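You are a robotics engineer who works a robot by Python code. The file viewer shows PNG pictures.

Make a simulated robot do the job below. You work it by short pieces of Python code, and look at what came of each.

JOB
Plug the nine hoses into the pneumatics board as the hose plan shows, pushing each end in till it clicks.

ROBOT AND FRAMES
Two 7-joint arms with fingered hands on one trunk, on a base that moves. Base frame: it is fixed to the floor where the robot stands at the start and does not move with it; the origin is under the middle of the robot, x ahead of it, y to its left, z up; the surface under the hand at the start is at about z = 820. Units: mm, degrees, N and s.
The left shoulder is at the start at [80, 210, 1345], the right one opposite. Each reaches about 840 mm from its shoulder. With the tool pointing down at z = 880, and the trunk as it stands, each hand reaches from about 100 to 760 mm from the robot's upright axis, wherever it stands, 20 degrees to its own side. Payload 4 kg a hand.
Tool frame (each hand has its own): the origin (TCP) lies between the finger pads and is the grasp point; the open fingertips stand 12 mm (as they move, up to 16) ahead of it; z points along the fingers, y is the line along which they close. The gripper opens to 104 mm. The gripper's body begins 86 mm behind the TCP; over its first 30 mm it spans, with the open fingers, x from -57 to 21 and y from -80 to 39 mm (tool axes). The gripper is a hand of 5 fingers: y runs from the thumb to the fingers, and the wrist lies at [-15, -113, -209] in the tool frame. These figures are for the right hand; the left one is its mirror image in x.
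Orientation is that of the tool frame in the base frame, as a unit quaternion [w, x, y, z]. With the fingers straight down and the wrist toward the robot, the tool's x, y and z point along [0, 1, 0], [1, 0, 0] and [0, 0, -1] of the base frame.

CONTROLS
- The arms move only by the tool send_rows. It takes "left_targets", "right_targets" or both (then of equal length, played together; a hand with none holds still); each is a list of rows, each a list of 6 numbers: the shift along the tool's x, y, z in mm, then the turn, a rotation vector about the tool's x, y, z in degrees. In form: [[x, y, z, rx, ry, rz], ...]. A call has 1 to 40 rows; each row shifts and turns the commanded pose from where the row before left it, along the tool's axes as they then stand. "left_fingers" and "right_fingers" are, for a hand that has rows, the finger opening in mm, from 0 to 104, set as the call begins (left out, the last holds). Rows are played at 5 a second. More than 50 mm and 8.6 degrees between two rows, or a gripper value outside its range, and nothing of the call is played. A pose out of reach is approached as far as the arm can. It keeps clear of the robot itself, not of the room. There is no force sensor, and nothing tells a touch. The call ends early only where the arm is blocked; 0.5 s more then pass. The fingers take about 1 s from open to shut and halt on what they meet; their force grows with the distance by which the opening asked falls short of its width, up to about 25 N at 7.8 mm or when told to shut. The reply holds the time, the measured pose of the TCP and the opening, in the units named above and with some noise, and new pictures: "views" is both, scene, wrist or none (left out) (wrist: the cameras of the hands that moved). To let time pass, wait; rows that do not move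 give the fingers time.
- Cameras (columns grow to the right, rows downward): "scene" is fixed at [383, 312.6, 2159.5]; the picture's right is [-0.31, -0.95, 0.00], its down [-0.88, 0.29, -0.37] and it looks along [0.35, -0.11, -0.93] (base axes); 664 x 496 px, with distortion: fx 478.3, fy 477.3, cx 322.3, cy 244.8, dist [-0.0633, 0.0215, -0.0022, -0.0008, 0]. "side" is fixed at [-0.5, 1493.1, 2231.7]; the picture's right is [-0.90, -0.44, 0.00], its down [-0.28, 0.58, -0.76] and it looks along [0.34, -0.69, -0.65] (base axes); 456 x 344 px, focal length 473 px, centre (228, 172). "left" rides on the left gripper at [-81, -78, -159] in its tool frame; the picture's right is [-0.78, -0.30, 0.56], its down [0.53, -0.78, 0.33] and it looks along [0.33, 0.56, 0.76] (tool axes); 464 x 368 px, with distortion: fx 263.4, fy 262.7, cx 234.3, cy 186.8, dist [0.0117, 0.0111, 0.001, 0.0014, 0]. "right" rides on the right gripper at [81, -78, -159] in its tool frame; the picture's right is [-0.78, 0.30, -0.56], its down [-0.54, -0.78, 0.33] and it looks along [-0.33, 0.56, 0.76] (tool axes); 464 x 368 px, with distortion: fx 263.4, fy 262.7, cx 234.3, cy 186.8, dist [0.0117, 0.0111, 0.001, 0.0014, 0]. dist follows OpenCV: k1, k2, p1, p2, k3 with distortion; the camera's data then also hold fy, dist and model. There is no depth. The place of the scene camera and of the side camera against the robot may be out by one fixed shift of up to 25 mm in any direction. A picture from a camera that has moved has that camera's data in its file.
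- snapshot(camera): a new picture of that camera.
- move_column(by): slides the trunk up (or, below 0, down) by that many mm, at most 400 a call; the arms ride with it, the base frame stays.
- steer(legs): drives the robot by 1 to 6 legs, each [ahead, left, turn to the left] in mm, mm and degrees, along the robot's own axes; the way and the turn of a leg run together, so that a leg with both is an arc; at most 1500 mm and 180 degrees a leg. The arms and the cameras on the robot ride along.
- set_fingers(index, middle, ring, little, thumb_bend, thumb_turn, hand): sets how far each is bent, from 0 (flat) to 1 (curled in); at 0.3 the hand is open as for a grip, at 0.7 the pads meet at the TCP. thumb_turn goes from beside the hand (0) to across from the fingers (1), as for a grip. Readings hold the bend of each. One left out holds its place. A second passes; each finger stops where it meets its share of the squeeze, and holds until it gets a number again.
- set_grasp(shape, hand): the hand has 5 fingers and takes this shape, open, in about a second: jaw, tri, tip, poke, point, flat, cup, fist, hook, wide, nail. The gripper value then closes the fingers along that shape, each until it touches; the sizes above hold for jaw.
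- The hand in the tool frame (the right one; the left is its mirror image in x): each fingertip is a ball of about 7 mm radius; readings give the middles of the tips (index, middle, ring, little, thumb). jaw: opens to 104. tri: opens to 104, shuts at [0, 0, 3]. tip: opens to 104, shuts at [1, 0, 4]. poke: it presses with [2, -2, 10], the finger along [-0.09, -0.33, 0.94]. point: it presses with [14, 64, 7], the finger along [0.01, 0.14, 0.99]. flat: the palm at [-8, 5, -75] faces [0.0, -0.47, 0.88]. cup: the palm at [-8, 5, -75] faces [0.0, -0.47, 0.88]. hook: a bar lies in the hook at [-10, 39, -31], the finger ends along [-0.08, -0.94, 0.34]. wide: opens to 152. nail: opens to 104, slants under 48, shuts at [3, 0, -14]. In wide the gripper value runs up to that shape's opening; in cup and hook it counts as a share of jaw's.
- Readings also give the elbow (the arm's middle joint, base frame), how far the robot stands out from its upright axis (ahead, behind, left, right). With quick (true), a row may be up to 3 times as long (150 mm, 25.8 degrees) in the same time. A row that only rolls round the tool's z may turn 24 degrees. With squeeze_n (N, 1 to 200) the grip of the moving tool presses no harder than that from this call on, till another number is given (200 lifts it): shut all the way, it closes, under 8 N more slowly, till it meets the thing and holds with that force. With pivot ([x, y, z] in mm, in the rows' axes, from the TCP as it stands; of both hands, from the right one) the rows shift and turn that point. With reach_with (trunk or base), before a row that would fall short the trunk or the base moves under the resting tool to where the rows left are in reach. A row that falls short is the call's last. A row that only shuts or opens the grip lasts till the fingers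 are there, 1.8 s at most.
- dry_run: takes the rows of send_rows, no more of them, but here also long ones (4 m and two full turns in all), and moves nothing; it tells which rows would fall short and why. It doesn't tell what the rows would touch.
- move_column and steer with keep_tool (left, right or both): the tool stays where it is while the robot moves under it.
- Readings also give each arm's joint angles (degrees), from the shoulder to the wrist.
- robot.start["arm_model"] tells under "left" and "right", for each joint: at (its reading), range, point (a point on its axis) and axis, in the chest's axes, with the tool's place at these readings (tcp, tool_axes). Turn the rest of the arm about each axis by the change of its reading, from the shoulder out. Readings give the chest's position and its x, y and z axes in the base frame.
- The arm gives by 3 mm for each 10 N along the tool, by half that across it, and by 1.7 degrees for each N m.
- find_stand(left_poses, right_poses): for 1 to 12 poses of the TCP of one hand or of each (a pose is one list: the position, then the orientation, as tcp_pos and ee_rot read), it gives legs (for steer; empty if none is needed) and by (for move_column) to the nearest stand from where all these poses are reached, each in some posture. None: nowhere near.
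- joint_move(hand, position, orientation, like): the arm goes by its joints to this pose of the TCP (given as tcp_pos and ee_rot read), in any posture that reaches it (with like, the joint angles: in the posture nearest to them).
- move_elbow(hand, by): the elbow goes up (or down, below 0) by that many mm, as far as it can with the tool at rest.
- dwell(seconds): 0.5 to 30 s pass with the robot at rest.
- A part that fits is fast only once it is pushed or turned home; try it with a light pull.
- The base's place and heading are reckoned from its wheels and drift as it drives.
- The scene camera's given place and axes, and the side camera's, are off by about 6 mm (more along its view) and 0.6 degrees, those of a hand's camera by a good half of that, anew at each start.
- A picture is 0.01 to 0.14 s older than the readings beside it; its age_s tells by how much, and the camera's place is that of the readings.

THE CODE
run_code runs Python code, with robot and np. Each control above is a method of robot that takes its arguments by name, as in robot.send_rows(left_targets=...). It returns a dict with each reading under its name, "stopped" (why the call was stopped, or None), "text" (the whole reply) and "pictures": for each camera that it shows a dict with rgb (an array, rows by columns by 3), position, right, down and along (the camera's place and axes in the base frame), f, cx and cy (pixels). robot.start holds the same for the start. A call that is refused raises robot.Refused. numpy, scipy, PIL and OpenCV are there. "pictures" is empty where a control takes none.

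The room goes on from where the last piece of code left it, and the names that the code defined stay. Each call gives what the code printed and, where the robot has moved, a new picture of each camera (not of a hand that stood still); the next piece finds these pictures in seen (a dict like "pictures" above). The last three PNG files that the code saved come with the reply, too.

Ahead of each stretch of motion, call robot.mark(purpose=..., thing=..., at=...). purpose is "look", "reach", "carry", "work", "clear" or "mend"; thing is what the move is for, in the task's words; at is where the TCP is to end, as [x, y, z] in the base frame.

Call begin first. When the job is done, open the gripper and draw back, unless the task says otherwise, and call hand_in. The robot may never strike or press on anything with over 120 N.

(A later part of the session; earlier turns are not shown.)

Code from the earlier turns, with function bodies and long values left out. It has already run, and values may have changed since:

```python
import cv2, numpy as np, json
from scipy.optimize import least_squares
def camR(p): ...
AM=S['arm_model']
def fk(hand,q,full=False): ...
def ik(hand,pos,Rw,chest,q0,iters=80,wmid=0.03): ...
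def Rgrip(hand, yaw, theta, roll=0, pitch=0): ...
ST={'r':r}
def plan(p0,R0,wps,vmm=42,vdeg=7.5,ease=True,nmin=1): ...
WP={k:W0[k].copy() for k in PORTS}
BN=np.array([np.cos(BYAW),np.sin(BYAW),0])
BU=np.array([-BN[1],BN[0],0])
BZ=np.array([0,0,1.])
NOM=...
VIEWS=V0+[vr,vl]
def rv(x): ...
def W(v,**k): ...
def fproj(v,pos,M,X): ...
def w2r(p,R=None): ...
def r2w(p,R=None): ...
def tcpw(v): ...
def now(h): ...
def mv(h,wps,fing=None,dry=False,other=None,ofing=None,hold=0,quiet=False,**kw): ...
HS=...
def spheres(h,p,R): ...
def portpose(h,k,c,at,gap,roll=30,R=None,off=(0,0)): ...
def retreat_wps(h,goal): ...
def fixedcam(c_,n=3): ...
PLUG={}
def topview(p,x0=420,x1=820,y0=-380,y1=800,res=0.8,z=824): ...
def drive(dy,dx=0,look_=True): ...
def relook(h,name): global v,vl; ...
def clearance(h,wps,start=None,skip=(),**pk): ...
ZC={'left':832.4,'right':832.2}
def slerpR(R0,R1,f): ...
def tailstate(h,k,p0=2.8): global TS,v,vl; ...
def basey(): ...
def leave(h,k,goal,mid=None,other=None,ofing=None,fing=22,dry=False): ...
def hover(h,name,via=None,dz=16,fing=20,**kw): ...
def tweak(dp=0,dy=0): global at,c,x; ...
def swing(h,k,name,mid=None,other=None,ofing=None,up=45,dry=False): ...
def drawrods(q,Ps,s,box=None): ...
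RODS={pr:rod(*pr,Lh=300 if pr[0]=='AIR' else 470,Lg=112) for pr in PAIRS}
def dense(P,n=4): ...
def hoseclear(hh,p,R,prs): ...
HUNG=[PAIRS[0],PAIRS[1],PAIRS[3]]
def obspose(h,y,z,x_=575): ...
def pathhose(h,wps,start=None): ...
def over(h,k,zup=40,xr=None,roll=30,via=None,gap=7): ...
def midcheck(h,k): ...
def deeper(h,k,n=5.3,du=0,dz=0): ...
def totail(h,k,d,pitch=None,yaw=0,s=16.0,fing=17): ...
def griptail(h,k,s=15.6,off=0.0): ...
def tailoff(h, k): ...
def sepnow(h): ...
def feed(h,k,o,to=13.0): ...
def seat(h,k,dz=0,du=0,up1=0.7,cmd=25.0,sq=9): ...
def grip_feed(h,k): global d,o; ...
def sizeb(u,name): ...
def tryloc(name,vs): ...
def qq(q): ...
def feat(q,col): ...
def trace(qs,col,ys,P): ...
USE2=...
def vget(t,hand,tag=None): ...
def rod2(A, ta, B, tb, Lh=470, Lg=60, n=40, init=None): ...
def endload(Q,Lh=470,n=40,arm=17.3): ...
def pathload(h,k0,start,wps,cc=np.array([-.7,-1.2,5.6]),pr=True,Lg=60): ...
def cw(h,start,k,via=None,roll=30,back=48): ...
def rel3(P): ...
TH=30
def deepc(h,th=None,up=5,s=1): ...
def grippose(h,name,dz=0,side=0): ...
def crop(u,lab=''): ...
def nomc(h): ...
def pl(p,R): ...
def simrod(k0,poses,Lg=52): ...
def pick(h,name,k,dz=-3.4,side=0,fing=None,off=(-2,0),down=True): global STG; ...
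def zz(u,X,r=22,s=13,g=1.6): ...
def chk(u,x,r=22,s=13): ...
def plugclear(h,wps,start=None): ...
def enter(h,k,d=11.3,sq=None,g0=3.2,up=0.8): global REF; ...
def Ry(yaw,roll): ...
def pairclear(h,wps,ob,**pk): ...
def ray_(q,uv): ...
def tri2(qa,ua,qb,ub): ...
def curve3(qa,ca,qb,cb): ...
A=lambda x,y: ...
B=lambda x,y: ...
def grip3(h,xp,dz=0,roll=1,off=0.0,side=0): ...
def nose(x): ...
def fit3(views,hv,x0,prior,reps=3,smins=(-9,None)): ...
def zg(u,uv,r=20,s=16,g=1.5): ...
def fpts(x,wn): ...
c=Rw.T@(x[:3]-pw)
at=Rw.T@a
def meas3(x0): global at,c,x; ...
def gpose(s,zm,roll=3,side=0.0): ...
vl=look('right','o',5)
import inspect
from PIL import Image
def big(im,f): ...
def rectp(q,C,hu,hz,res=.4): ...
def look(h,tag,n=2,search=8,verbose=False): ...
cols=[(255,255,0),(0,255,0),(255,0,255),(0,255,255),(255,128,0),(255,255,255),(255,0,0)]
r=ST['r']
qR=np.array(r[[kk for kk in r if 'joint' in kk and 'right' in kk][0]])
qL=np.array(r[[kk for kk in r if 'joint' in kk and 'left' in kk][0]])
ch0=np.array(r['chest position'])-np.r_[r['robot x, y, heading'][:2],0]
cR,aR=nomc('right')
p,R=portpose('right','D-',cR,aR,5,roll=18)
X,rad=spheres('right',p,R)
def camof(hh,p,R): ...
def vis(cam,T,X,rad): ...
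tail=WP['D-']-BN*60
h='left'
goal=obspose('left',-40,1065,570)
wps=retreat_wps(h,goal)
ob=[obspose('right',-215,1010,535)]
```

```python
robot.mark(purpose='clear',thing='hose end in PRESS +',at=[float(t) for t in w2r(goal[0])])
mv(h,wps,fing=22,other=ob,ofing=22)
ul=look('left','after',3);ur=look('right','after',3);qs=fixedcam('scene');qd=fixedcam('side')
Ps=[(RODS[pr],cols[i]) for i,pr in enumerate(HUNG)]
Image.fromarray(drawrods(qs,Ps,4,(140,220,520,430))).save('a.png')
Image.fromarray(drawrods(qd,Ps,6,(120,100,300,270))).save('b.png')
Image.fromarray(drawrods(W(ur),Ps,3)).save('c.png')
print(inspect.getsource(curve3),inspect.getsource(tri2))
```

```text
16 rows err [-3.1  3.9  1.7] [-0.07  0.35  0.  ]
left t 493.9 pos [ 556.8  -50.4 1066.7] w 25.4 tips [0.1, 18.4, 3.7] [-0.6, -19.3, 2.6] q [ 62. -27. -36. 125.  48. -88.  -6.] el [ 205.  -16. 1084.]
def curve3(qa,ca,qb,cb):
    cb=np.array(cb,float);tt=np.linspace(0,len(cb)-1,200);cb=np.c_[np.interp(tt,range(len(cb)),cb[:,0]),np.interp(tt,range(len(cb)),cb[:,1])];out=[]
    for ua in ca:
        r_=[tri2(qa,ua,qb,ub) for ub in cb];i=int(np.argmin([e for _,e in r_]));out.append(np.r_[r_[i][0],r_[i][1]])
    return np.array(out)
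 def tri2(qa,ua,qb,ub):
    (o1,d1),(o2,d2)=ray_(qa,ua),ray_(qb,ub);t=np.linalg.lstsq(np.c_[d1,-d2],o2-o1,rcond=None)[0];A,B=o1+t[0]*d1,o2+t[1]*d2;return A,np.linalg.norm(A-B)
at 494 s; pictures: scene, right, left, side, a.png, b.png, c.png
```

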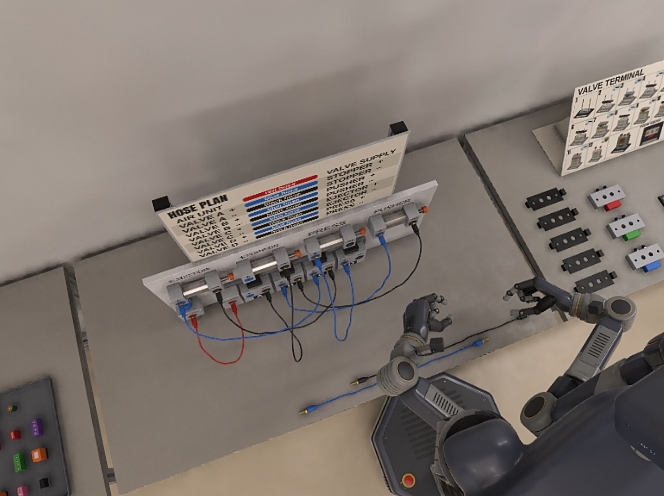

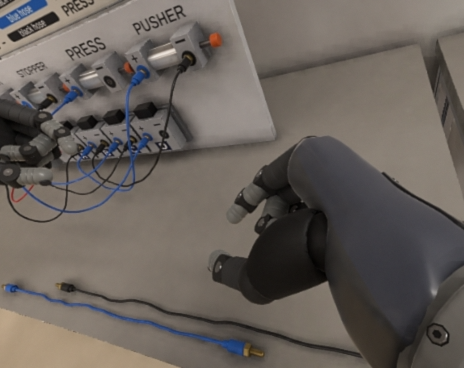

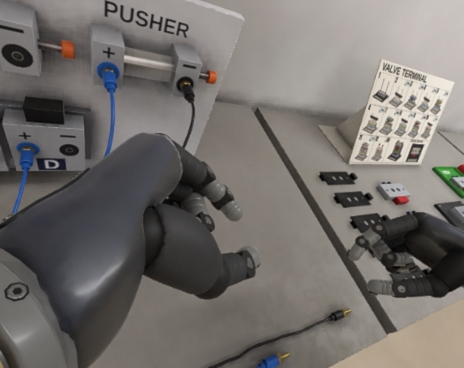

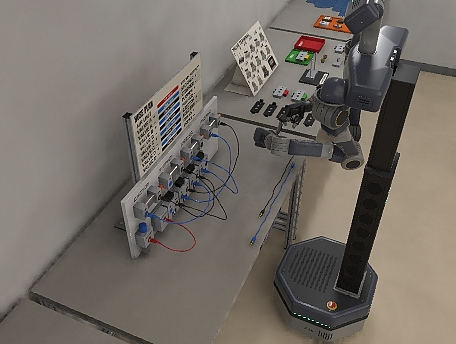

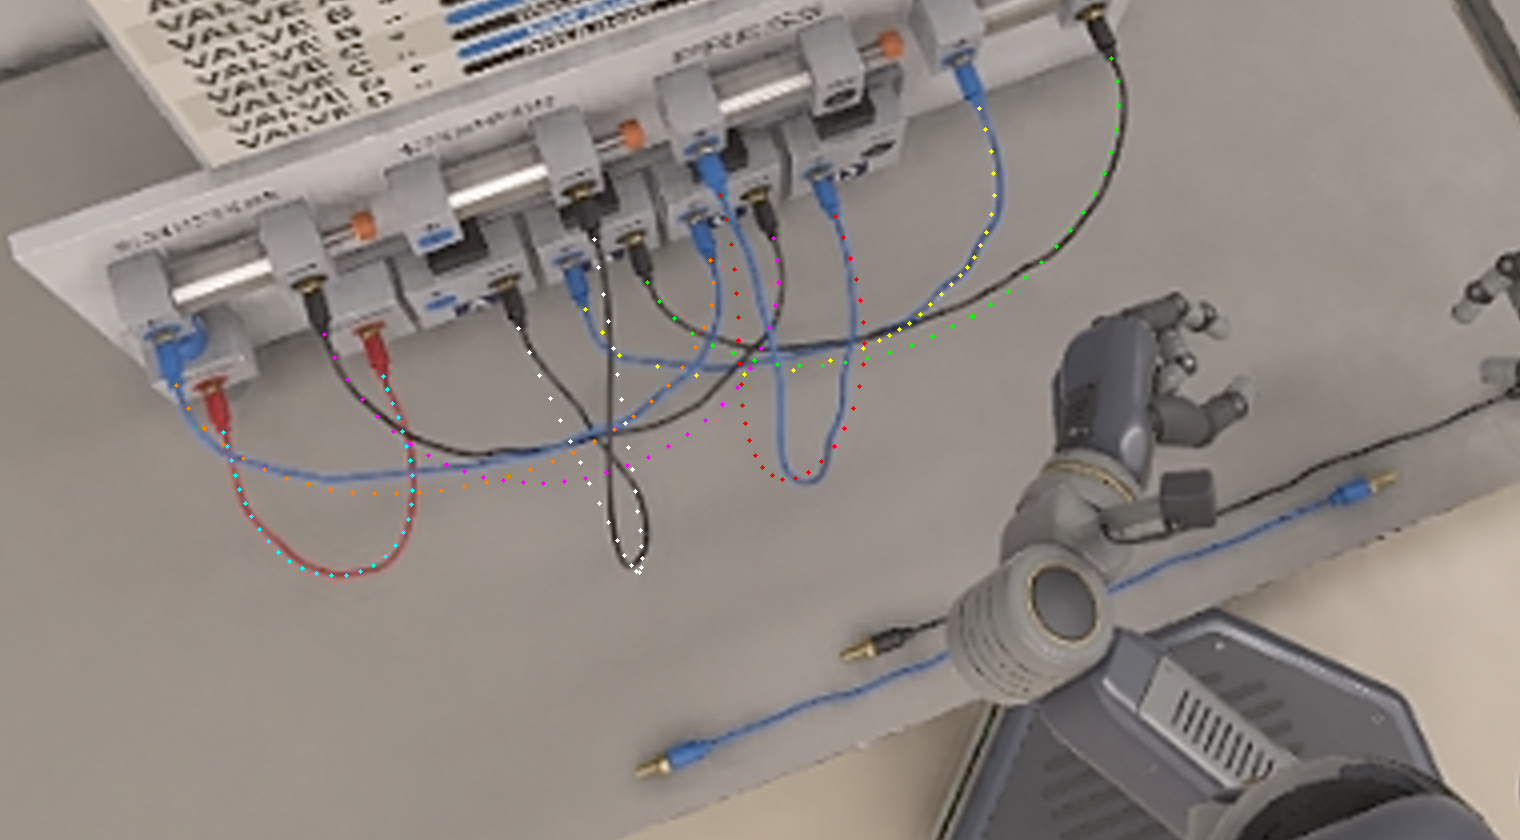

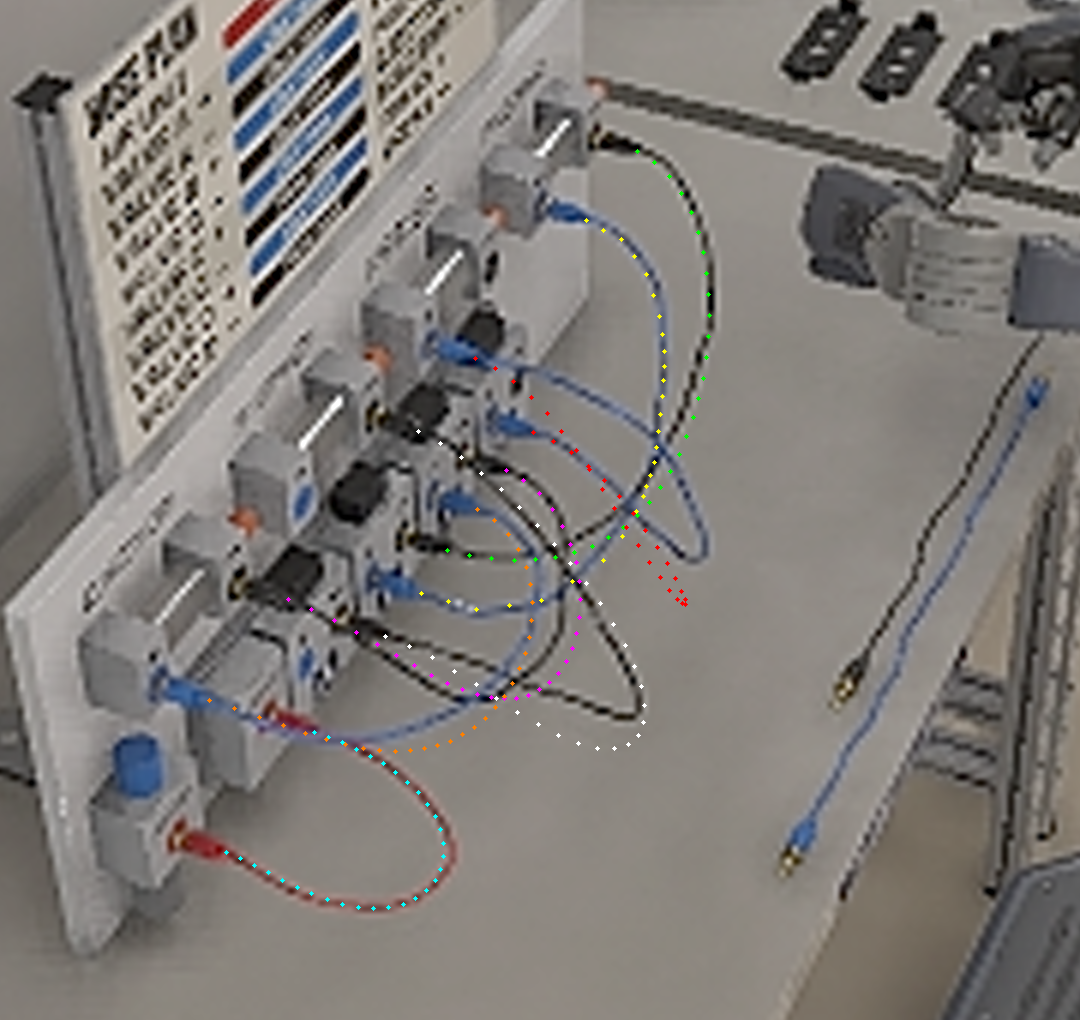

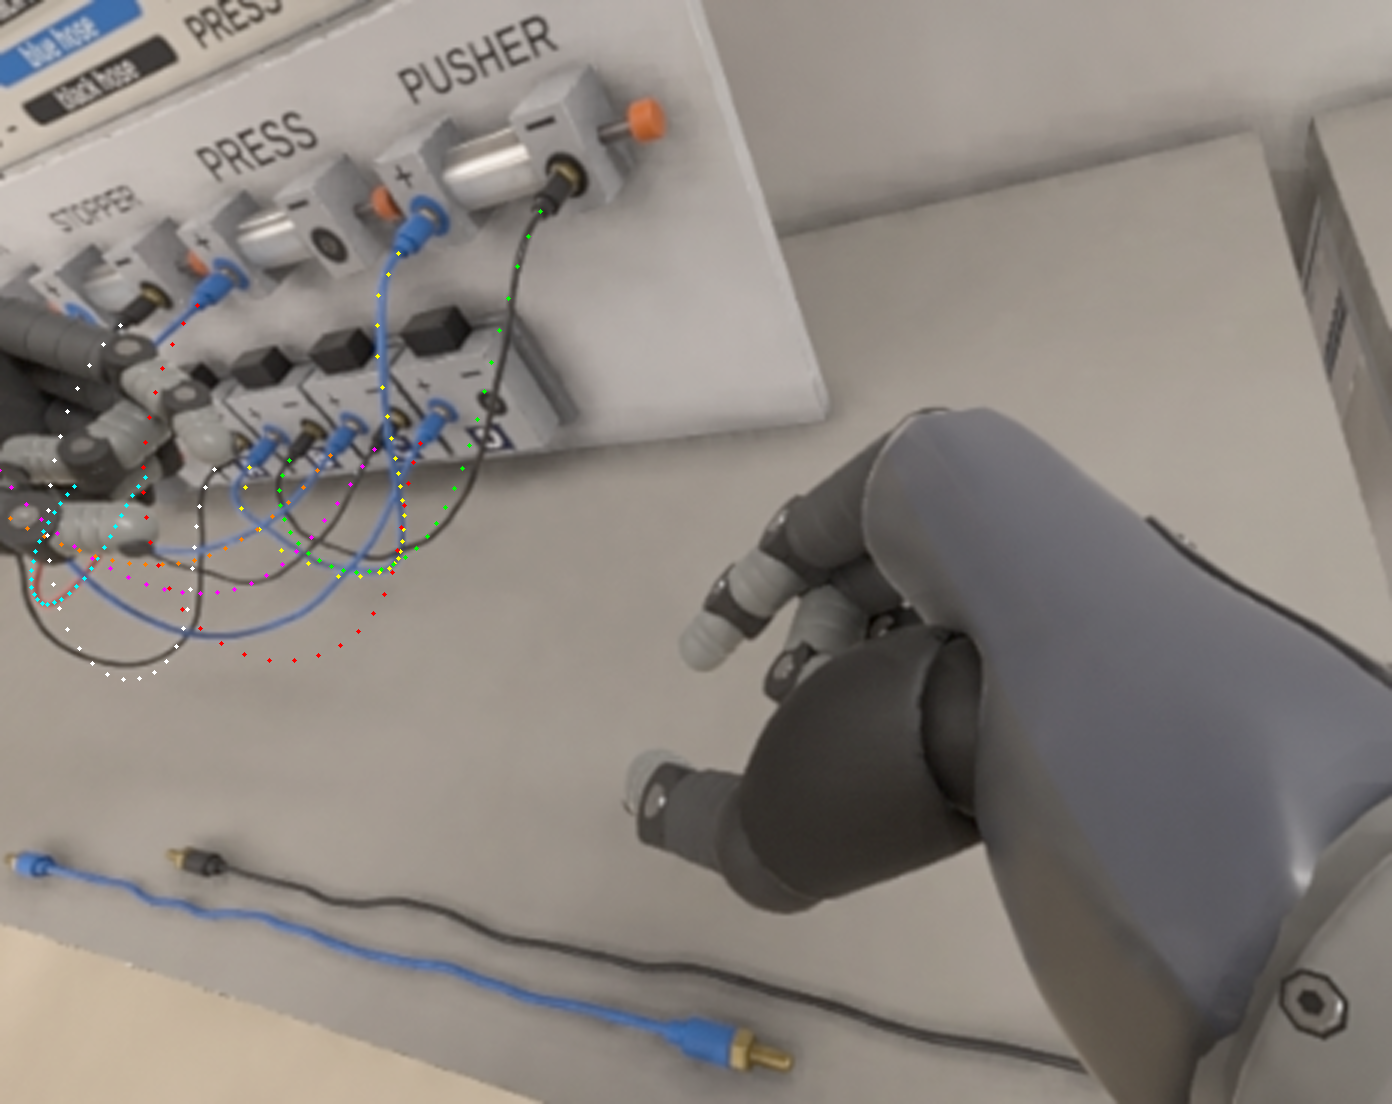

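```python
def polyd(U,L):
    A=L[:-1];D=L[1:]-A;t=np.clip(((U[:,None]-A)*D).sum(2)/(D*D).sum(1),0,1);return np.linalg.norm(U[:,None]-A-t[...,None]*D,axis=2).min(1)
def px(L,s,off): return (np.array(L,float)+.5)/s-.5+off
def pj(q,P): q=dict(q,dist=q.get('dist',np.zeros(5)),fy=q.get('fy',q['f']));return fproj(q,q['position'],camR(q),P)
def rs(L,n):
    s_=np.r_[0,np.cumsum(np.linalg.norm(np.diff(L,axis=0),axis=1))];t=np.linspace(0,s_[-1],n);return np.c_[[np.interp(t,s_,L[:,i]) for i in range(L.shape[1])]].T
def fitrod(pr,trs,n=22):
    P0_=rs(RODS[pr],n);A,B=P0_[0],P0_[-1]
    def f(z):
        P=np.vstack([A,z.reshape(-1,3),B]);o=[];l=np.linalg.norm(np.diff(P,axis=0),axis=1);E=np.vstack([A+BN*l.mean(),P,B+BN*l.mean()])
        for q,L in trs: U=pj(q,P);o+=[polyd(U,L),polyd(L,U)]
        return np.concatenate(o+[np.diff(E,2,axis=0).ravel()*.12,(l-l.mean())*.3,[(l.sum()-468)*.1]])
    s=least_squares(f,P0_[1:-1].ravel(),max_nfev=150);P=np.vstack([A,s.x.reshape(-1,3),B]);print(pr,'cost %.1f'%s.cost,'len %.0f'%np.linalg.norm(np.diff(P,axis=0),axis=1).sum());RODS[pr]=rs(P,41);print(P[::2].round().astype(int).tolist())
S_=lambda L:(qs,px(L,4,(140,220)));D_=lambda L:(qd,px(L,6,(120,100)))
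fitrod(('D+','PR+'),[S_([(722,197),(745,250),(765,310),(778,370),(780,430),(787,470),(805,483),(822,472),(835,430),(848,370),(855,320),(850,260),(835,218)]),D_([(480,357),(530,368),(590,395),(645,428),(675,470),(700,520),(707,548),(697,561),(675,548),(635,513),(600,480),(565,448),(535,432)])])
fitrod(('A-','ST-'),[S_([(595,230),(605,270),(610,340),(610,430),(612,500),(620,555),(633,568),(645,545),(645,510),(630,470),(605,435),(570,395),(540,360),(520,328)]),D_([(420,430),(470,460),(520,510),(565,570),(600,615),(630,665),(642,700),(632,717),(600,714),(540,695),(490,670),(420,645),(385,635)])])
fitrod(('C-','EJ-'),[S_([(323,332),(345,380),(385,420),(430,445),(480,455),(560,448),(640,430),(700,400),(745,360),(775,320),(783,280),(773,238)]),D_([(290,600),(340,620),(390,655),(440,690),(480,698),(520,685),(550,655),(565,610),(568,560),(555,515),(535,485),(508,470)])])
fitrod(('C+','EJ+'),[S_([(176,385),(200,430),(245,463),(320,478),(420,472),(520,457),(600,435),(660,403),(700,360),(716,310),(710,260)]),D_([(208,698),(260,720),(320,738),(380,737),(440,715),(490,685),(525,645),(540,590),(530,550),(505,520),(477,510)])])
Ps=[(RODS[pr],cols[i]) for i,pr in enumerate(HUNG)]
Image.fromarray(drawrods(W(ur),Ps,3)[200:800,:700]).save('c.png')
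tryloc('R8',[ul]);
dy=330-basey()[1];dx=195-basey()[0]
for hh in('left','right'):
    p,R=now(hh);print(hh,[hoseclear(hh,p+np.array([dx,dy,0])*t,R,HUNG)[0][0] for t in np.linspace(0,1,10)])
```

```text
('D+', 'PR+') cost 108.0 len 477
[[772, 130, 906], [723, 135, 907], [676, 149, 905], [643, 171, 886], [611, 193, 898], [597, 210, 934], [619, 221, 946], [660, 209, 945], [691, 206, 971], [699, 205, 1019], [744, 210, 1037]]
('A-', 'ST-') cost 15.8 len 454
[[763, 360, 906], [725, 346, 894], [692, 329, 871], [653, 330, 866], [612, 338, 877], [585, 333, 901], [611, 316, 930], [637, 318, 966], [664, 319, 1000], [701, 306, 1020], [744, 296, 1032]]
('C-', 'EJ-') cost 6.3 len 469
[[770, 176, 906], [730, 184, 894], [702, 214, 879], [687, 254, 864], [680, 297, 859], [680, 339, 874], [681, 376, 899], [682, 408, 931], [691, 434, 966], [707, 454, 1003], [737, 468, 1031]]
('C+', 'EJ+') cost 4.8 len 465
[[769, 221, 906], [727, 233, 904], [697, 264, 898], [681, 305, 899], [676, 348, 905], [676, 391, 918], [679, 432, 935], [683, 471, 956], [689, 508, 980], [704, 540, 1007], [734, 561, 1030]]
plug [ 515.64 -316.31  827.    -89.66    0.01] sd [0.8  0.53 0.15 2.05 0.2 ] rms 3.9
R8 moved by [-0.4  3.7  0.  -1.7]
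left [130, 132, 124, 107, 95, 101, 93, 97, 115, 133]
right [237, 207, 182, 165, 151, 143, 145, 122, 97, 84]
at 494 s; pictures: c.png, a.png
```

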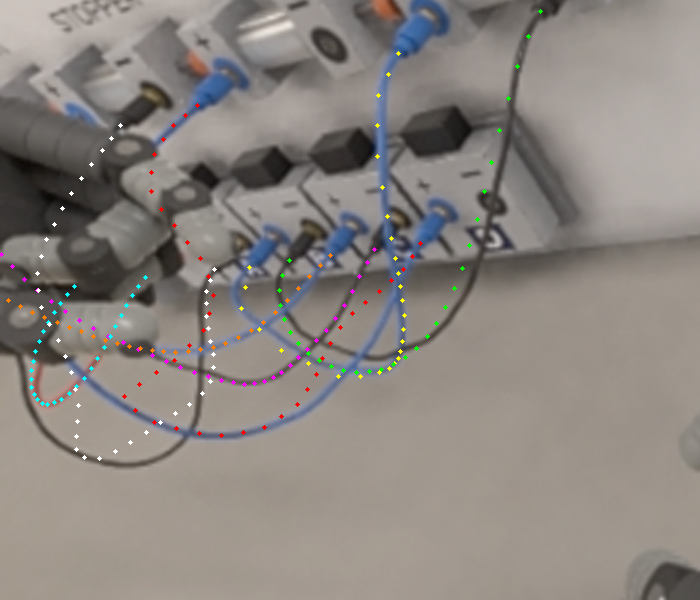

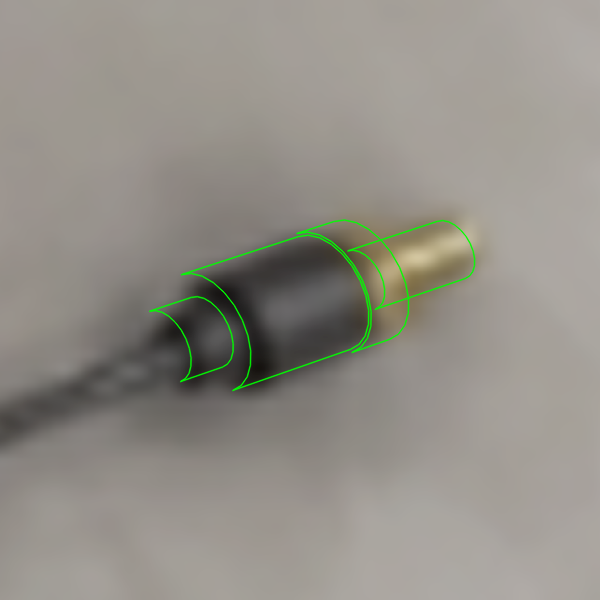

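```python
R_=lambda L:(W(vl),px(L,3,(0,0)))
RODS[('D+','PR+')]=np.array([[772,130,906],[723,133,900],[676,142,885],[635,155,878],[598,178,895],[590,198,940],[620,205,990],[680,208,1022],[768,213,1035]],float)
fitrod(('D+','PR+'),[S_([(722,197),(745,250),(765,310),(778,370),(780,430),(787,470),(805,483),(822,472),(835,430),(848,370),(855,320),(850,260),(835,218)]),D_([(480,357),(530,368),(590,395),(645,428),(675,470),(700,520),(707,548),(697,561),(675,548),(635,513),(600,480),(565,448),(535,432)]),R_([(360,338),(320,385),(275,440),(235,500),(205,555),(200,590),(215,635),(255,680),(315,713),(380,727),(440,715),(490,688),(535,635),(570,570),(597,505)])])
RODS[('A-','ST-')]=np.array([[763,360,906],[725,350,894],[680,335,871],[630,330,855],[590,333,875],[580,330,920],[610,320,975],[680,306,1020],[765,294,1035]],float)
fitrod(('A-','ST-'),[S_([(595,230),(605,270),(610,340),(610,430),(612,500),(620,555),(633,568),(645,545),(645,510),(630,470),(605,435),(570,395),(540,360),(520,328)]),D_([(420,430),(470,460),(520,510),(565,570),(600,615),(630,665),(642,700),(632,717),(600,714),(540,695),(490,670),(420,645),(385,635)]),R_([(270,355),(218,430),(185,485),(160,540),(147,600),(152,660),(180,720),(220,743),(255,746),(295,733),(320,710),(330,670),(329,600),(327,545),(338,512)])])
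h='right';name='L8';k='D-';COL='black'
robot.mark(purpose='reach',thing='black hose end for VALVE D -',at=[float(t) for t in w2r(PLUG[name][:3])])
vs=drive(dy,dx)
tryloc(name,vs[::-1])
print(basey(),now('left')[0],now('right')[0])
Ps=[(RODS[pr],cols[i]) for i,pr in enumerate(HUNG)]
Image.fromarray(drawrods(W(vs[0]),Ps,2.5)).save('c.png')
```

```text
('D+', 'PR+') cost 20.3 len 467
[[772, 130, 906], [729, 133, 898], [689, 146, 885], [650, 165, 878], [617, 188, 894], [599, 206, 928], [598, 221, 969], [616, 224, 1009], [654, 214, 1028], [699, 210, 1035], [745, 210, 1036]]
('A-', 'ST-') cost 72.3 len 474
[[763, 360, 906], [724, 347, 897], [688, 331, 880], [654, 328, 857], [613, 323, 859], [587, 334, 892], [592, 325, 936], [621, 321, 977], [661, 320, 1001], [701, 307, 1018], [743, 296, 1029]]
base [179.6, 331.7, -0.7] t 496.4
epoch 14 [-1.13 -4.79  2.23] was [-3.31  0.6   2.05] [20, 16] max res 0.30
plug [494.73 183.94 827.02  90.57   0.04] sd [0.36 0.15 0.15 0.9  0.2 ] rms 4.3
L8 moved by [ 1.8 -0.9  0.   0.3]
[178.46746934 326.91333393   0.        ] [ 526.70035436  391.15986482 1067.14852951] [ 497.25343042  214.98440186 1011.48134898]
at 496 s; pictures: scene, right, left, side, a.png, c.png
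```

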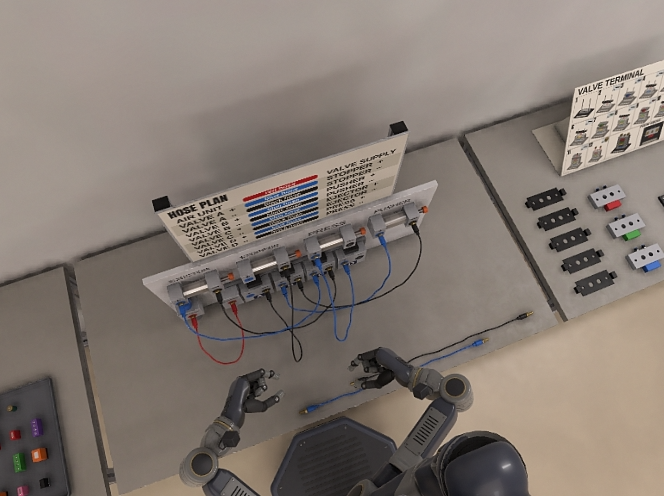

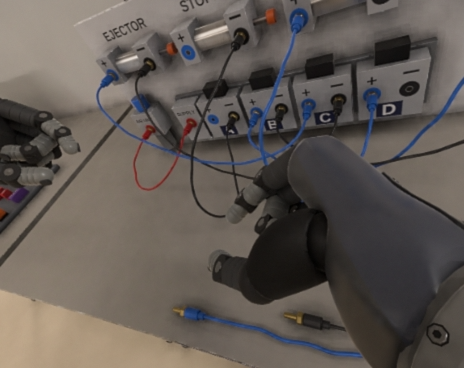

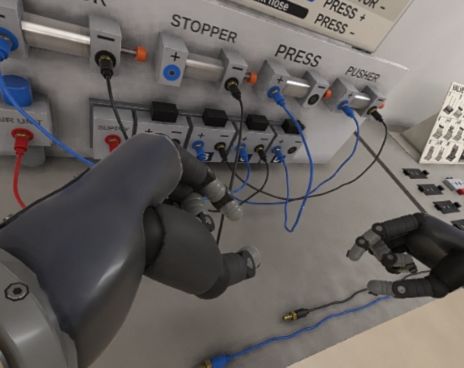

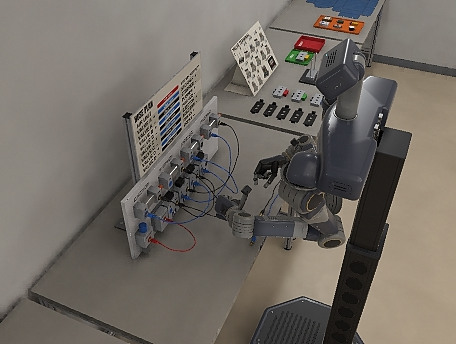

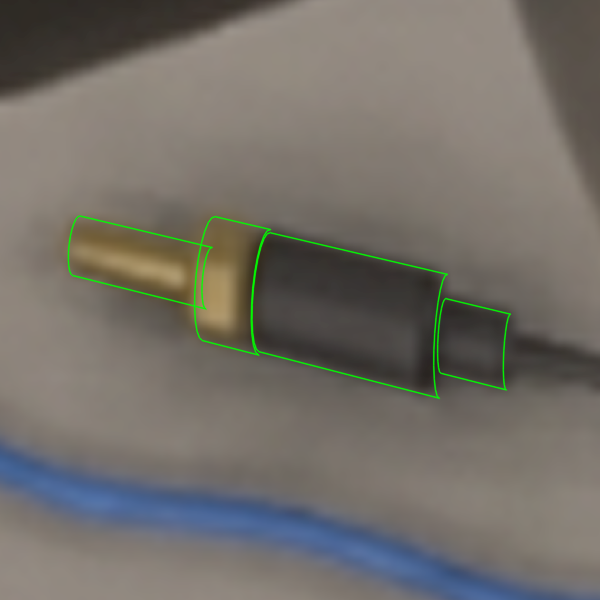

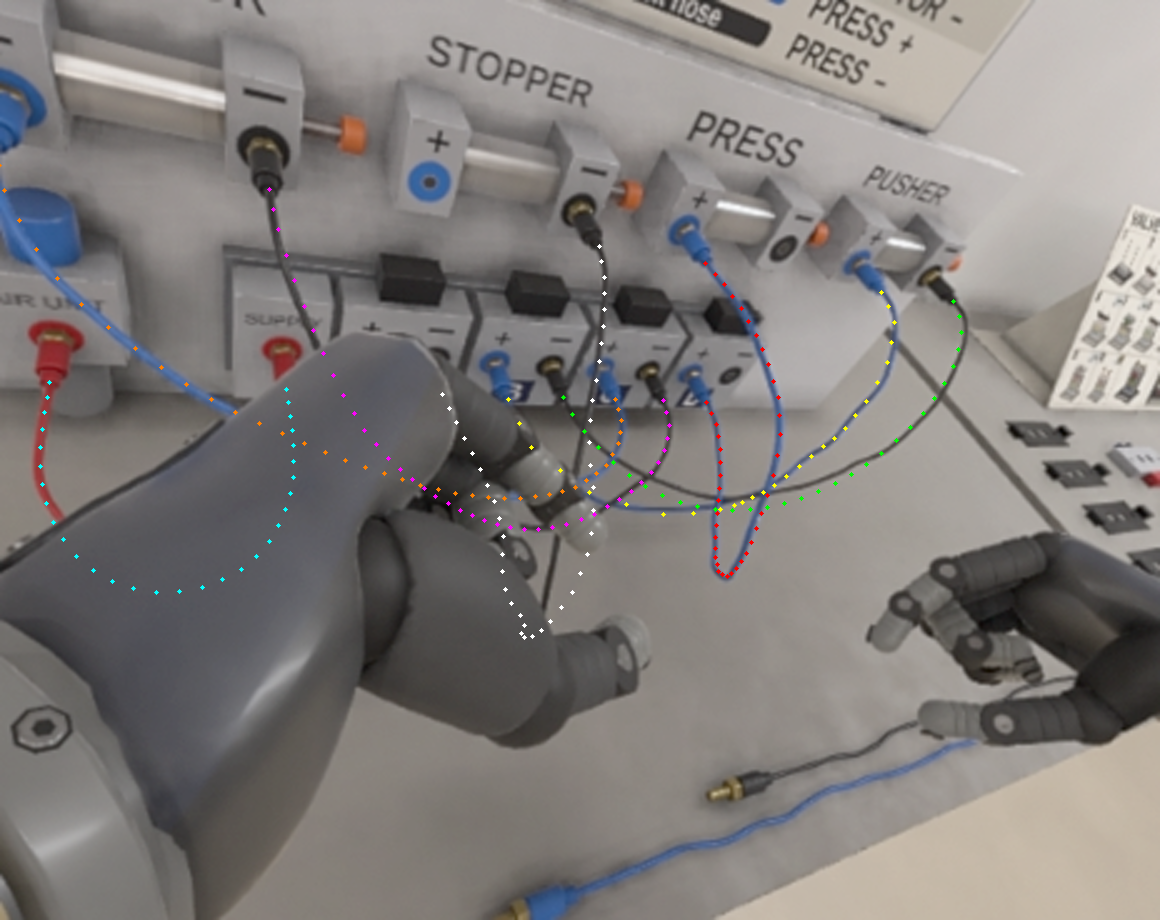

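```python
p,R=grippose(h,name,16);wps=[(p+[0,3,45],R),(p,R)]
ob=[obspose('left',368,985,552)]
pathhose('left',ob);pathhose(h,wps);pairclear(h,wps,ob);clearance(h,wps);d_=mv(h,wps,dry=True,other=ob)
print(RODS[('B+','PU+')][8:21].round().tolist(),RODS[('B-','PU-')][8:26].round().tolist(),USE2,ZC)
if 'every row' in d_['text']:
    robot.mark(purpose='reach',thing='black hose end for VALVE D -',at=[float(t) for t in w2r(p-[0,0,16])])
    mv(h,wps,fing=18,other=ob,squeeze_n=5);relook(h,name)
```

```text
left hose clearance along path [121, 102, 79, 63, 55]
right hose clearance along path [83, 82, 80, 79, 78, 78, 78]
hands apart [167, 175, 184, 194, 200, 203, 201]
clear: board (265.9, 5, 3) table 17 other hand 167 plugs (224.7, 'C-', 6, 3)
7 rows: every row is in reach
[[701.0, 59.0, 955.0], [699.0, 63.0, 946.0], [698.0, 68.0, 937.0], [696.0, 74.0, 926.0], [694.0, 81.0, 916.0], [692.0, 88.0, 906.0], [689.0, 96.0, 897.0], [688.0, 103.0, 889.0], [687.0, 111.0, 883.0], [687.0, 118.0, 878.0], [686.0, 125.0, 874.0], [685.0, 137.0, 871.0], [685.0, 161.0, 866.0]] [[684.0, 185.0, 883.0], [680.0, 170.0, 883.0], [677.0, 154.0, 883.0], [674.0, 139.0, 884.0], [673.0, 123.0, 886.0], [672.0, 108.0, 890.0], [673.0, 93.0, 895.0], [673.0, 79.0, 901.0], [675.0, 64.0, 907.0], [677.0, 51.0, 915.0], [680.0, 38.0, 924.0], [683.0, 26.0, 933.0], [687.0, 14.0, 943.0], [692.0, 3.0, 953.0], [697.0, -7.0, 964.0], [703.0, -16.0, 975.0], [710.0, -25.0, 986.0], [718.0, -33.0, 997.0]] False {'left': 832.4, 'right': 832.2}
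7 rows err [ 0.4 -4.1 -1.4] [ 0.15 -0.02 -0.08]
right t 498.5 pos [490.9 167.5 846.8] w 15.4 tips [-0.2, 16.1, 3.9] [-0.3, -16.7, 3.1] q [ 74. -32. -22. 102.  35. -74. -55.] el [ 203.  284. 1102.]
FEW LANDMARKS right []
plug [496.1  183.67 827.03  90.54   0.11] sd [0.21 0.09 0.15 0.54 0.2 ] rms 5.4
L8 moved by [ 1.4 -0.3  0.  -0. ]
at 498 s; pictures: scene, right, left, side, c.png
```

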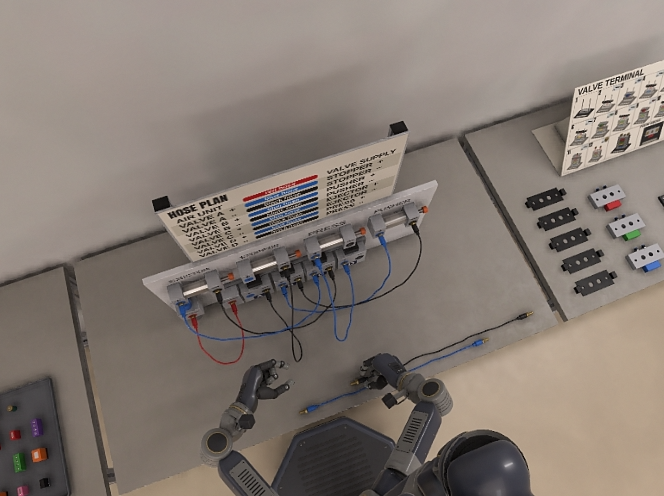

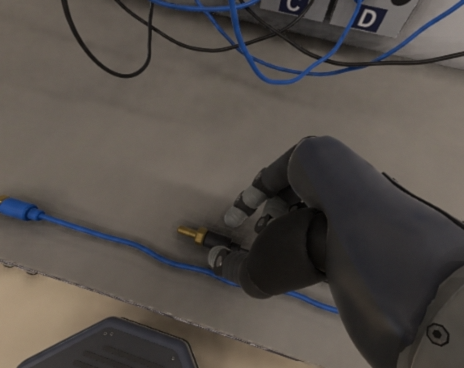

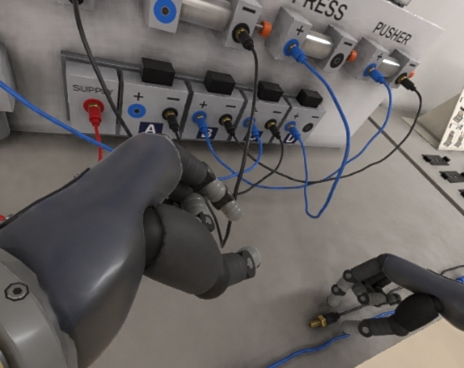

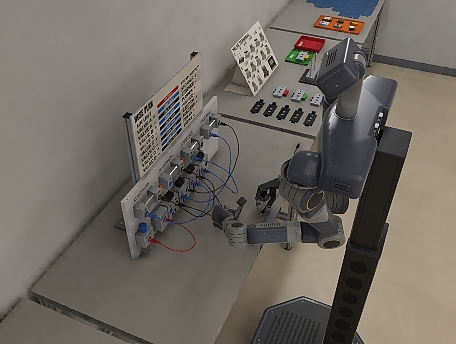

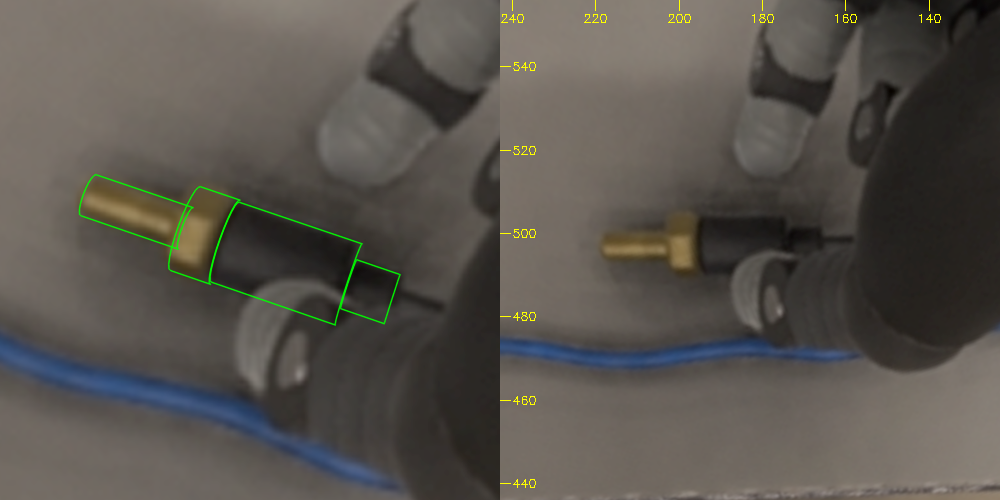

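```python
ok=pick(h,name,k,dz=-3.4,side=-0.6,off=(0,4))
```

```text
3 rows err [ 0.8 -0.4  2.2] [-0.02 -0.52 -0.09]
right t 499.6 pos [493.4 170.8 831. ] w 17.6 tips [0.2, 15.1, 3.6] [1.7, -17.5, 2.9] q [ 74. -32. -22.  98.  36. -71. -56.] el [ 205.  284. 1101.]
tilt x1e4: 7  side 2 [179.6, 328.3, 1344.4]
FEW LANDMARKS right []
tcp [-0.5  1.   3.7] z 832.5
plug [495.05 183.9  827.03  91.83   0.09] sd [0.21 0.08 0.15 0.53 0.2 ] rms 5.7
in hand [ 0.8 -1.7  6.8] theta 30.0 yaw -1.4 below tips 3.2 ahead 1.7 side -0.5 sep 32.6
height 831.8 touch 7.0
right t 500.8 pos [493.7 172.2 832.7] w 5.4 tips [0.7, 11.8, 4.3] [-0.2, -11.7, 3.4] q [ 74. -32. -22.  98.  36. -71. -56.] el [ 205.  281. 1103.]
[0.65, 0.97, 0.99, 1.0, 0.68, 1.0]
tilt x1e4: 4  side 3 [181.4, 328.4, 1344.9]
3 rows err [-1.5  1.4 -4.2] [0.09 0.69 0.26]
right t 501.8 pos [492.4 177.7 843.5] w 7.9 tips [1.2, 11.5, 4.1] [-0.2, -11.7, 3.4] q [ 74. -34. -23. 101.  34. -72. -55.] el [ 203.  291. 1102.]
FEW LANDMARKS right []
plug [497.32 188.29 838.62  92.1    0.4 ] sd [0.23 0.1  0.29 0.53 0.38] rms 5.4
in hand [ 1.1 -0.5  6.3] theta 29.7 yaw -1.5 below tips 1.9 ahead 1.8 side -0.4 sep 23.2
at 502 s; pictures: scene, right, side, c.png, a.png
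```

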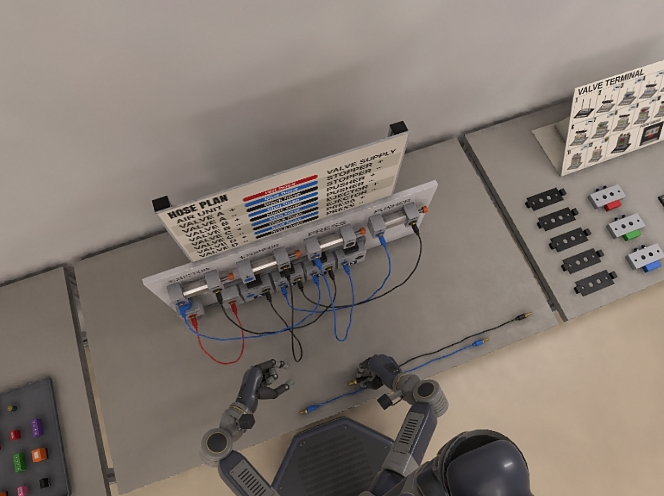

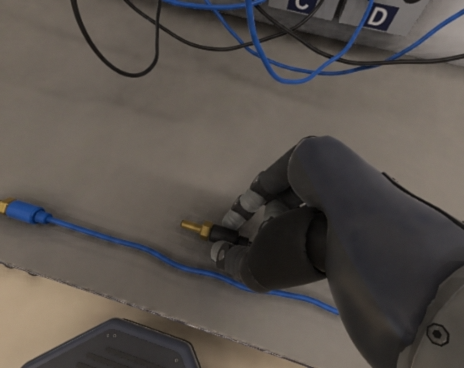

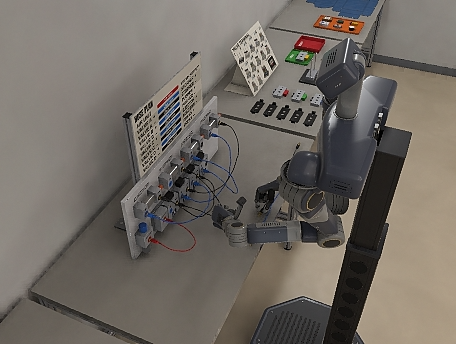

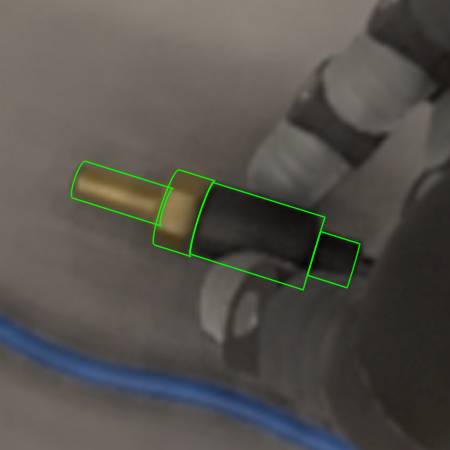

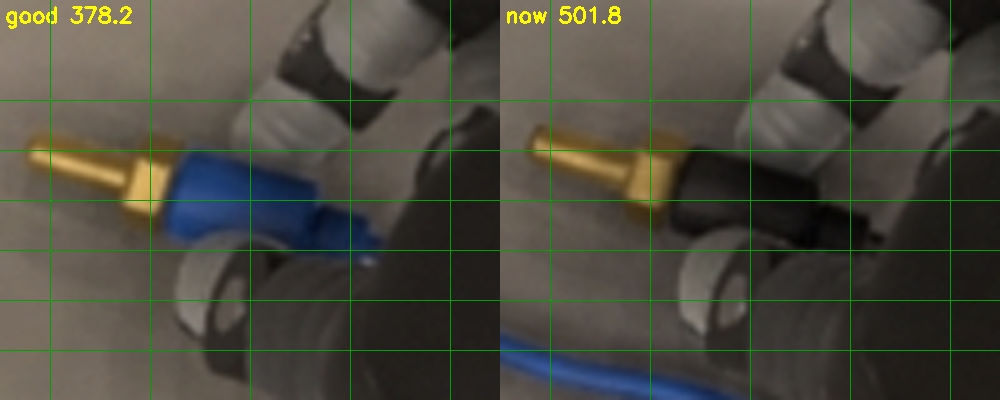

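```python
p0,R0=now(h)
pe,Re=portpose(h,k,c,at,5.5,roll=18);print(pe,WP[k])
wps1=[(np.array([500,222,851.]),Ry(90,2)),(np.array([510,252,862.]),Ry(86,3)),(np.array([528,205,880.]),Ry(68,6)),(np.array([572,125,912.]),Ry(38,12))]
wps2=[(np.array([640,92,945.]),Ry(12,16)),(pe-BN*45+BZ*40+BU*8,Re),(pe-BN*12+BZ*12+BU*4,Re),(pe,Re)]
wps=wps1+wps2
pathhose(h,wps);plugclear(h,wps);clearance(h,wps);mv(h,wps,dry=True)
for p,R in wps2: print(p.round(),hoseclear(h,p,R,HUNG),((RODS[('B+','PU+')][5:16:2]-p)@R).round().astype(int).tolist())
```

```text
[766.17531378  81.58277779 910.52731702] [808.92895875  85.13423085 905.96296569]
right hose clearance along path [65, 52, 41, 40, 48, 52, 55, 58, 61, 63, 68, 58, 44, 28, 4, -6, -4, -8]
plug-hose clearance [118, 111, 85, 86, 78, 62, 42, 31, 32, 41, 53, 45, 38, 23, 16, 25, 34, 37]
clear: board (32.1, 17, 4) table 14 other hand 133 plugs (20.2, 'D+', 17, 4)
18 rows: right hand would fall short: row 15, 16, 17, 18 (row 15: joint 1 at its end (1 is at the shoulder); short by 27.0 mm and 4.0 degrees; another posture of the arm reaches the last pose; with reach_with the robot looks for a place from which the rows are in reach)
[640.  92. 945.] [(38, 'B-', 0), (44, 'B+', 0), (77, 'D+', 4)] [[88, 45, -22], [66, 42, -2], [51, 39, 16], [39, 33, 34], [26, 25, 54], [15, 14, 71]]
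[721.  88. 951.] [(-7, 'B+', 10), (28, 'B-', 11), (52, 'D+', 4)] [[21, 26, -49], [-2, 27, -30], [-18, 25, -13], [-31, 20, 4], [-46, 13, 23], [-60, 4, 39]]
[754.  85. 923.] [(-2, 'B+', 12), (16, 'B-', 12), (27, 'D+', 4)] [[5, 15, -87], [-18, 15, -69], [-34, 13, -52], [-48, 9, -35], [-63, 2, -16], [-76, -8, 1]]
[766.  82. 911.] [(-8, 'B+', 9), (10, 'B-', 9), (25, 'D+', 4)] [[0, 8, -102], [-24, 8, -84], [-40, 6, -67], [-53, 1, -49], [-68, -6, -31], [-82, -15, -14]]
at 502 s; pictures: scene, side
```

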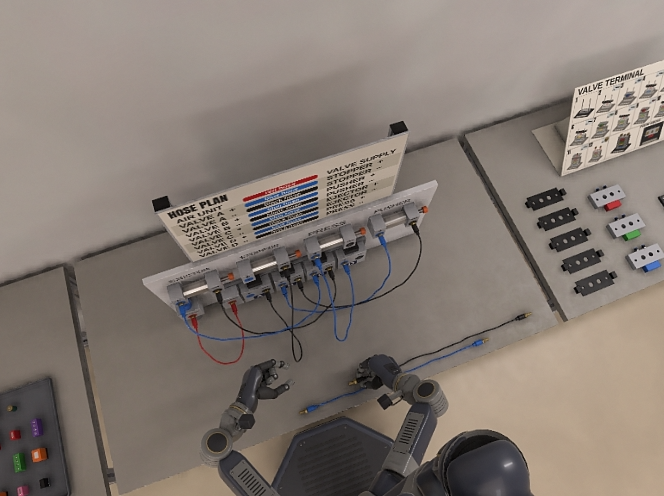

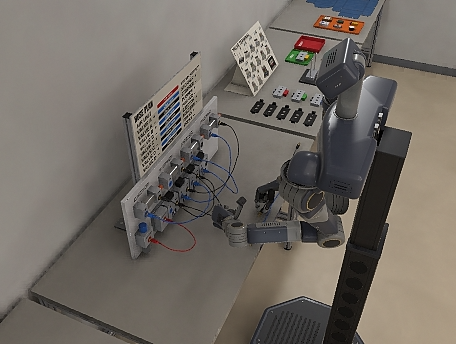

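```python
r=ST['r'];qR=np.array(r['right_joint angles']);ch=np.r_[r2w(r['chest position']),0]
print(qR,ch)
def ikpath(hh,wps,q,ch,wmid=0.0,start=None):
    p,R=start or now(hh);out=[]
    for row in plan(p,R,wps):
        p=p+R@row[:3];R=R@rv(np.array(row[3:]));q,e1,e2,el=ik(hh,p,R,ch,q,iters=12,wmid=wmid);out.append((q.round().astype(int).tolist(),round(e1+e2),el.round().astype(int).tolist()))
    return out
for o_ in ikpath(h,wps,qR,ch)[::2]: print(o_)
# swivel family at the pick pose and at the port
def family(hh,p,R,q,ch,n=40,step=6):
    out=[]
    for sgn in(1,-1):
        qq_=q.copy();prev=None
        for i in range(n):
            _,_,pts,axs=fk(hh,qq_,True);pp=fk(hh,qq_,True)[0];J=np.vstack([np.cross(axs,pp-pts).T,200*axs.T]);nv=np.linalg.svd(J)[2][-1]
            if prev is None: nv=nv*sgn*np.sign(nv[2])
            elif nv@prev<0: nv=-nv
            prev=nv;qq_,e1,e2,el=ik(hh,p,R,ch,qq_+nv*step,iters=6,wmid=0)
            if e1+e2>1: break
            if i%3==2: out.append((sgn*(i+1),qq_.round().astype(int).tolist(),el.round().astype(int).tolist()))
    return sorted(out)
for o_ in family(h,p0,R0,qR,ch): print(o_)
print()
qp=ik(h,pe,Re,ch,[0,18,3,79,-22,-72,103])[0]
for o_ in family(h,pe,Re,qp,ch): print(o_)
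```

```text
[ 74.5 -33.6 -22.7 101.2  34.2 -72.2 -55. ] [ 180.25698107  322.07932444 1344.1           0.        ]
([74, -36, -26, 101, 32, -69, -53], 0, [196, 291, 1112])
([75, -47, -33, 105, 23, -58, -46], 0, [187, 331, 1152])
([81, -50, -33, 109, 19, -56, -39], 0, [211, 347, 1164])
([90, -52, -36, 112, 13, -54, -30], 0, [246, 358, 1174])
([101, -56, -41, 113, 3, -52, -20], 0, [293, 366, 1190])
([105, -59, -49, 113, -12, -47, 0], 4, [311, 369, 1200])
([105, -56, -62, 109, -33, -47, 33], 15, [306, 360, 1183])
([105, -46, -84, 96, -49, -58, 68], 89, [295, 326, 1138])
([105, -45, -90, 84, -53, -54, 76], 181, [293, 319, 1131])
(-39, [105, -44, -31, 100, 19, -81, -74], [305, 327, 1141])
(-36, [105, -44, -31, 100, 19, -81, -74], [305, 327, 1141])
(-33, [105, -44, -31, 100, 19, -81, -74], [305, 327, 1141])
(-30, [105, -44, -31, 100, 19, -81, -74], [305, 327, 1141])
(-27, [105, -44, -31, 100, 19, -81, -74], [305, 327, 1141])
(-24, [105, -44, -31, 100, 19, -81, -74], [305, 327, 1141])
(-21, [105, -44, -31, 100, 19, -81, -74], [305, 327, 1141])
(-18, [105, -44, -31, 100, 19, -81, -74], [305, 327, 1141])
(-15, [105, -44, -31, 100, 19, -81, -74], [305, 327, 1141])
(-12, [105, -44, -31, 100, 19, -81, -74], [305, 327, 1141])
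(-9, [105, -44, -31, 100, 19, -81, -74], [305, 327, 1141])
(-6, [101, -42, -31, 100, 22, -80, -71], [287, 323, 1134])
(-3, [88, -37, -29, 100, 28, -76, -62], [240, 306, 1117])
(3, [60, -30, -20, 100, 37, -67, -47], [168, 252, 1094])
(6, [46, -28, -14, 100, 40, -62, -40], [144, 221, 1088])
(9, [31, -27, -6, 100, 43, -57, -35], [125, 188, 1085])
(12, [17, -27, 1, 100, 45, -53, -29], [112, 155, 1084])
(15, [2, -27, 8, 100, 47, -48, -23], [103, 120, 1086])
(18, [-12, -29, 15, 100, 48, -43, -17], [100, 82, 1089])
(21, [-26, -31, 22, 100, 48, -38, -9], [101, 43, 1096])
(24, [-39, -34, 26, 100, 47, -32, 0], [110, 2, 1105])
(27, [-51, -38, 29, 100, 44, -26, 11], [125, -36, 1117])
(30, [-60, -41, 31, 100, 38, -22, 24], [144, -67, 1129])
(33, [-67, -44, 31, 100, 30, -19, 37], [163, -90, 1140])
(36, [-73, -46, 31, 100, 21, -17, 51], [181, -106, 1149])
(39, [-78, -49, 31, 100, 11, -16, 65], [197, -118, 1158])

(-36, [35, 71, -116, 73, 41, -65, 166], [481, -70, 1254])
(-33, [39, 63, -106, 73, 33, -70, 159], [456, -72, 1213])
(-30, [40, 55, -96, 73, 24, -74, 151], [432, -64, 1173])
(-27, [40, 47, -85, 73, 15, -76, 143], [411, -45, 1138])
(-24, [38, 39, -73, 73, 7, -78, 136], [392, -20, 1109])
(-21, [34, 33, -61, 73, -1, -78, 129], [378, 9, 1088])
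(-18, [27, 29, -47, 73, -7, -78, 123], [368, 37, 1074])
(-15, [19, 25, -33, 73, -13, -77, 118], [362, 63, 1066])
(-12, [10, 24, -19, 73, -17, -76, 114], [358, 87, 1062])
(-9, [0, 23, -5, 73, -22, -74, 110], [355, 108, 1060])
(-6, [-9, 23, 9, 73, -26, -73, 107], [354, 130, 1060])
(-3, [-19, 24, 23, 73, -30, -71, 103], [354, 152, 1063])
(3, [-36, 30, 51, 73, -39, -66, 94], [360, 204, 1077])
(6, [-42, 35, 64, 73, -45, -62, 89], [367, 234, 1093])
(9, [-46, 42, 77, 73, -52, -56, 84], [380, 265, 1117])
(12, [-47, 49, 88, 73, -59, -50, 78], [397, 291, 1149])
(15, [-47, 58, 99, 73, -67, -42, 73], [418, 310, 1187])
(18, [-44, 66, 109, 73, -75, -34, 69], [442, 317, 1228])
(21, [-41, 73, 119, 73, -83, -26, 66], [466, 313, 1269])
(24, [-36, 80, 129, 73, -93, -18, 65], [488, 298, 1305])
(27, [-32, 85, 137, 73, -106, -12, 69], [505, 280, 1331])
(30, [-29, 87, 142, 73, -120, -8, 78], [514, 266, 1346])
(33, [-27, 89, 145, 73, -133, -6, 88], [520, 257, 1354])
at 502 s; pictures: none, as the robot has not moved
```

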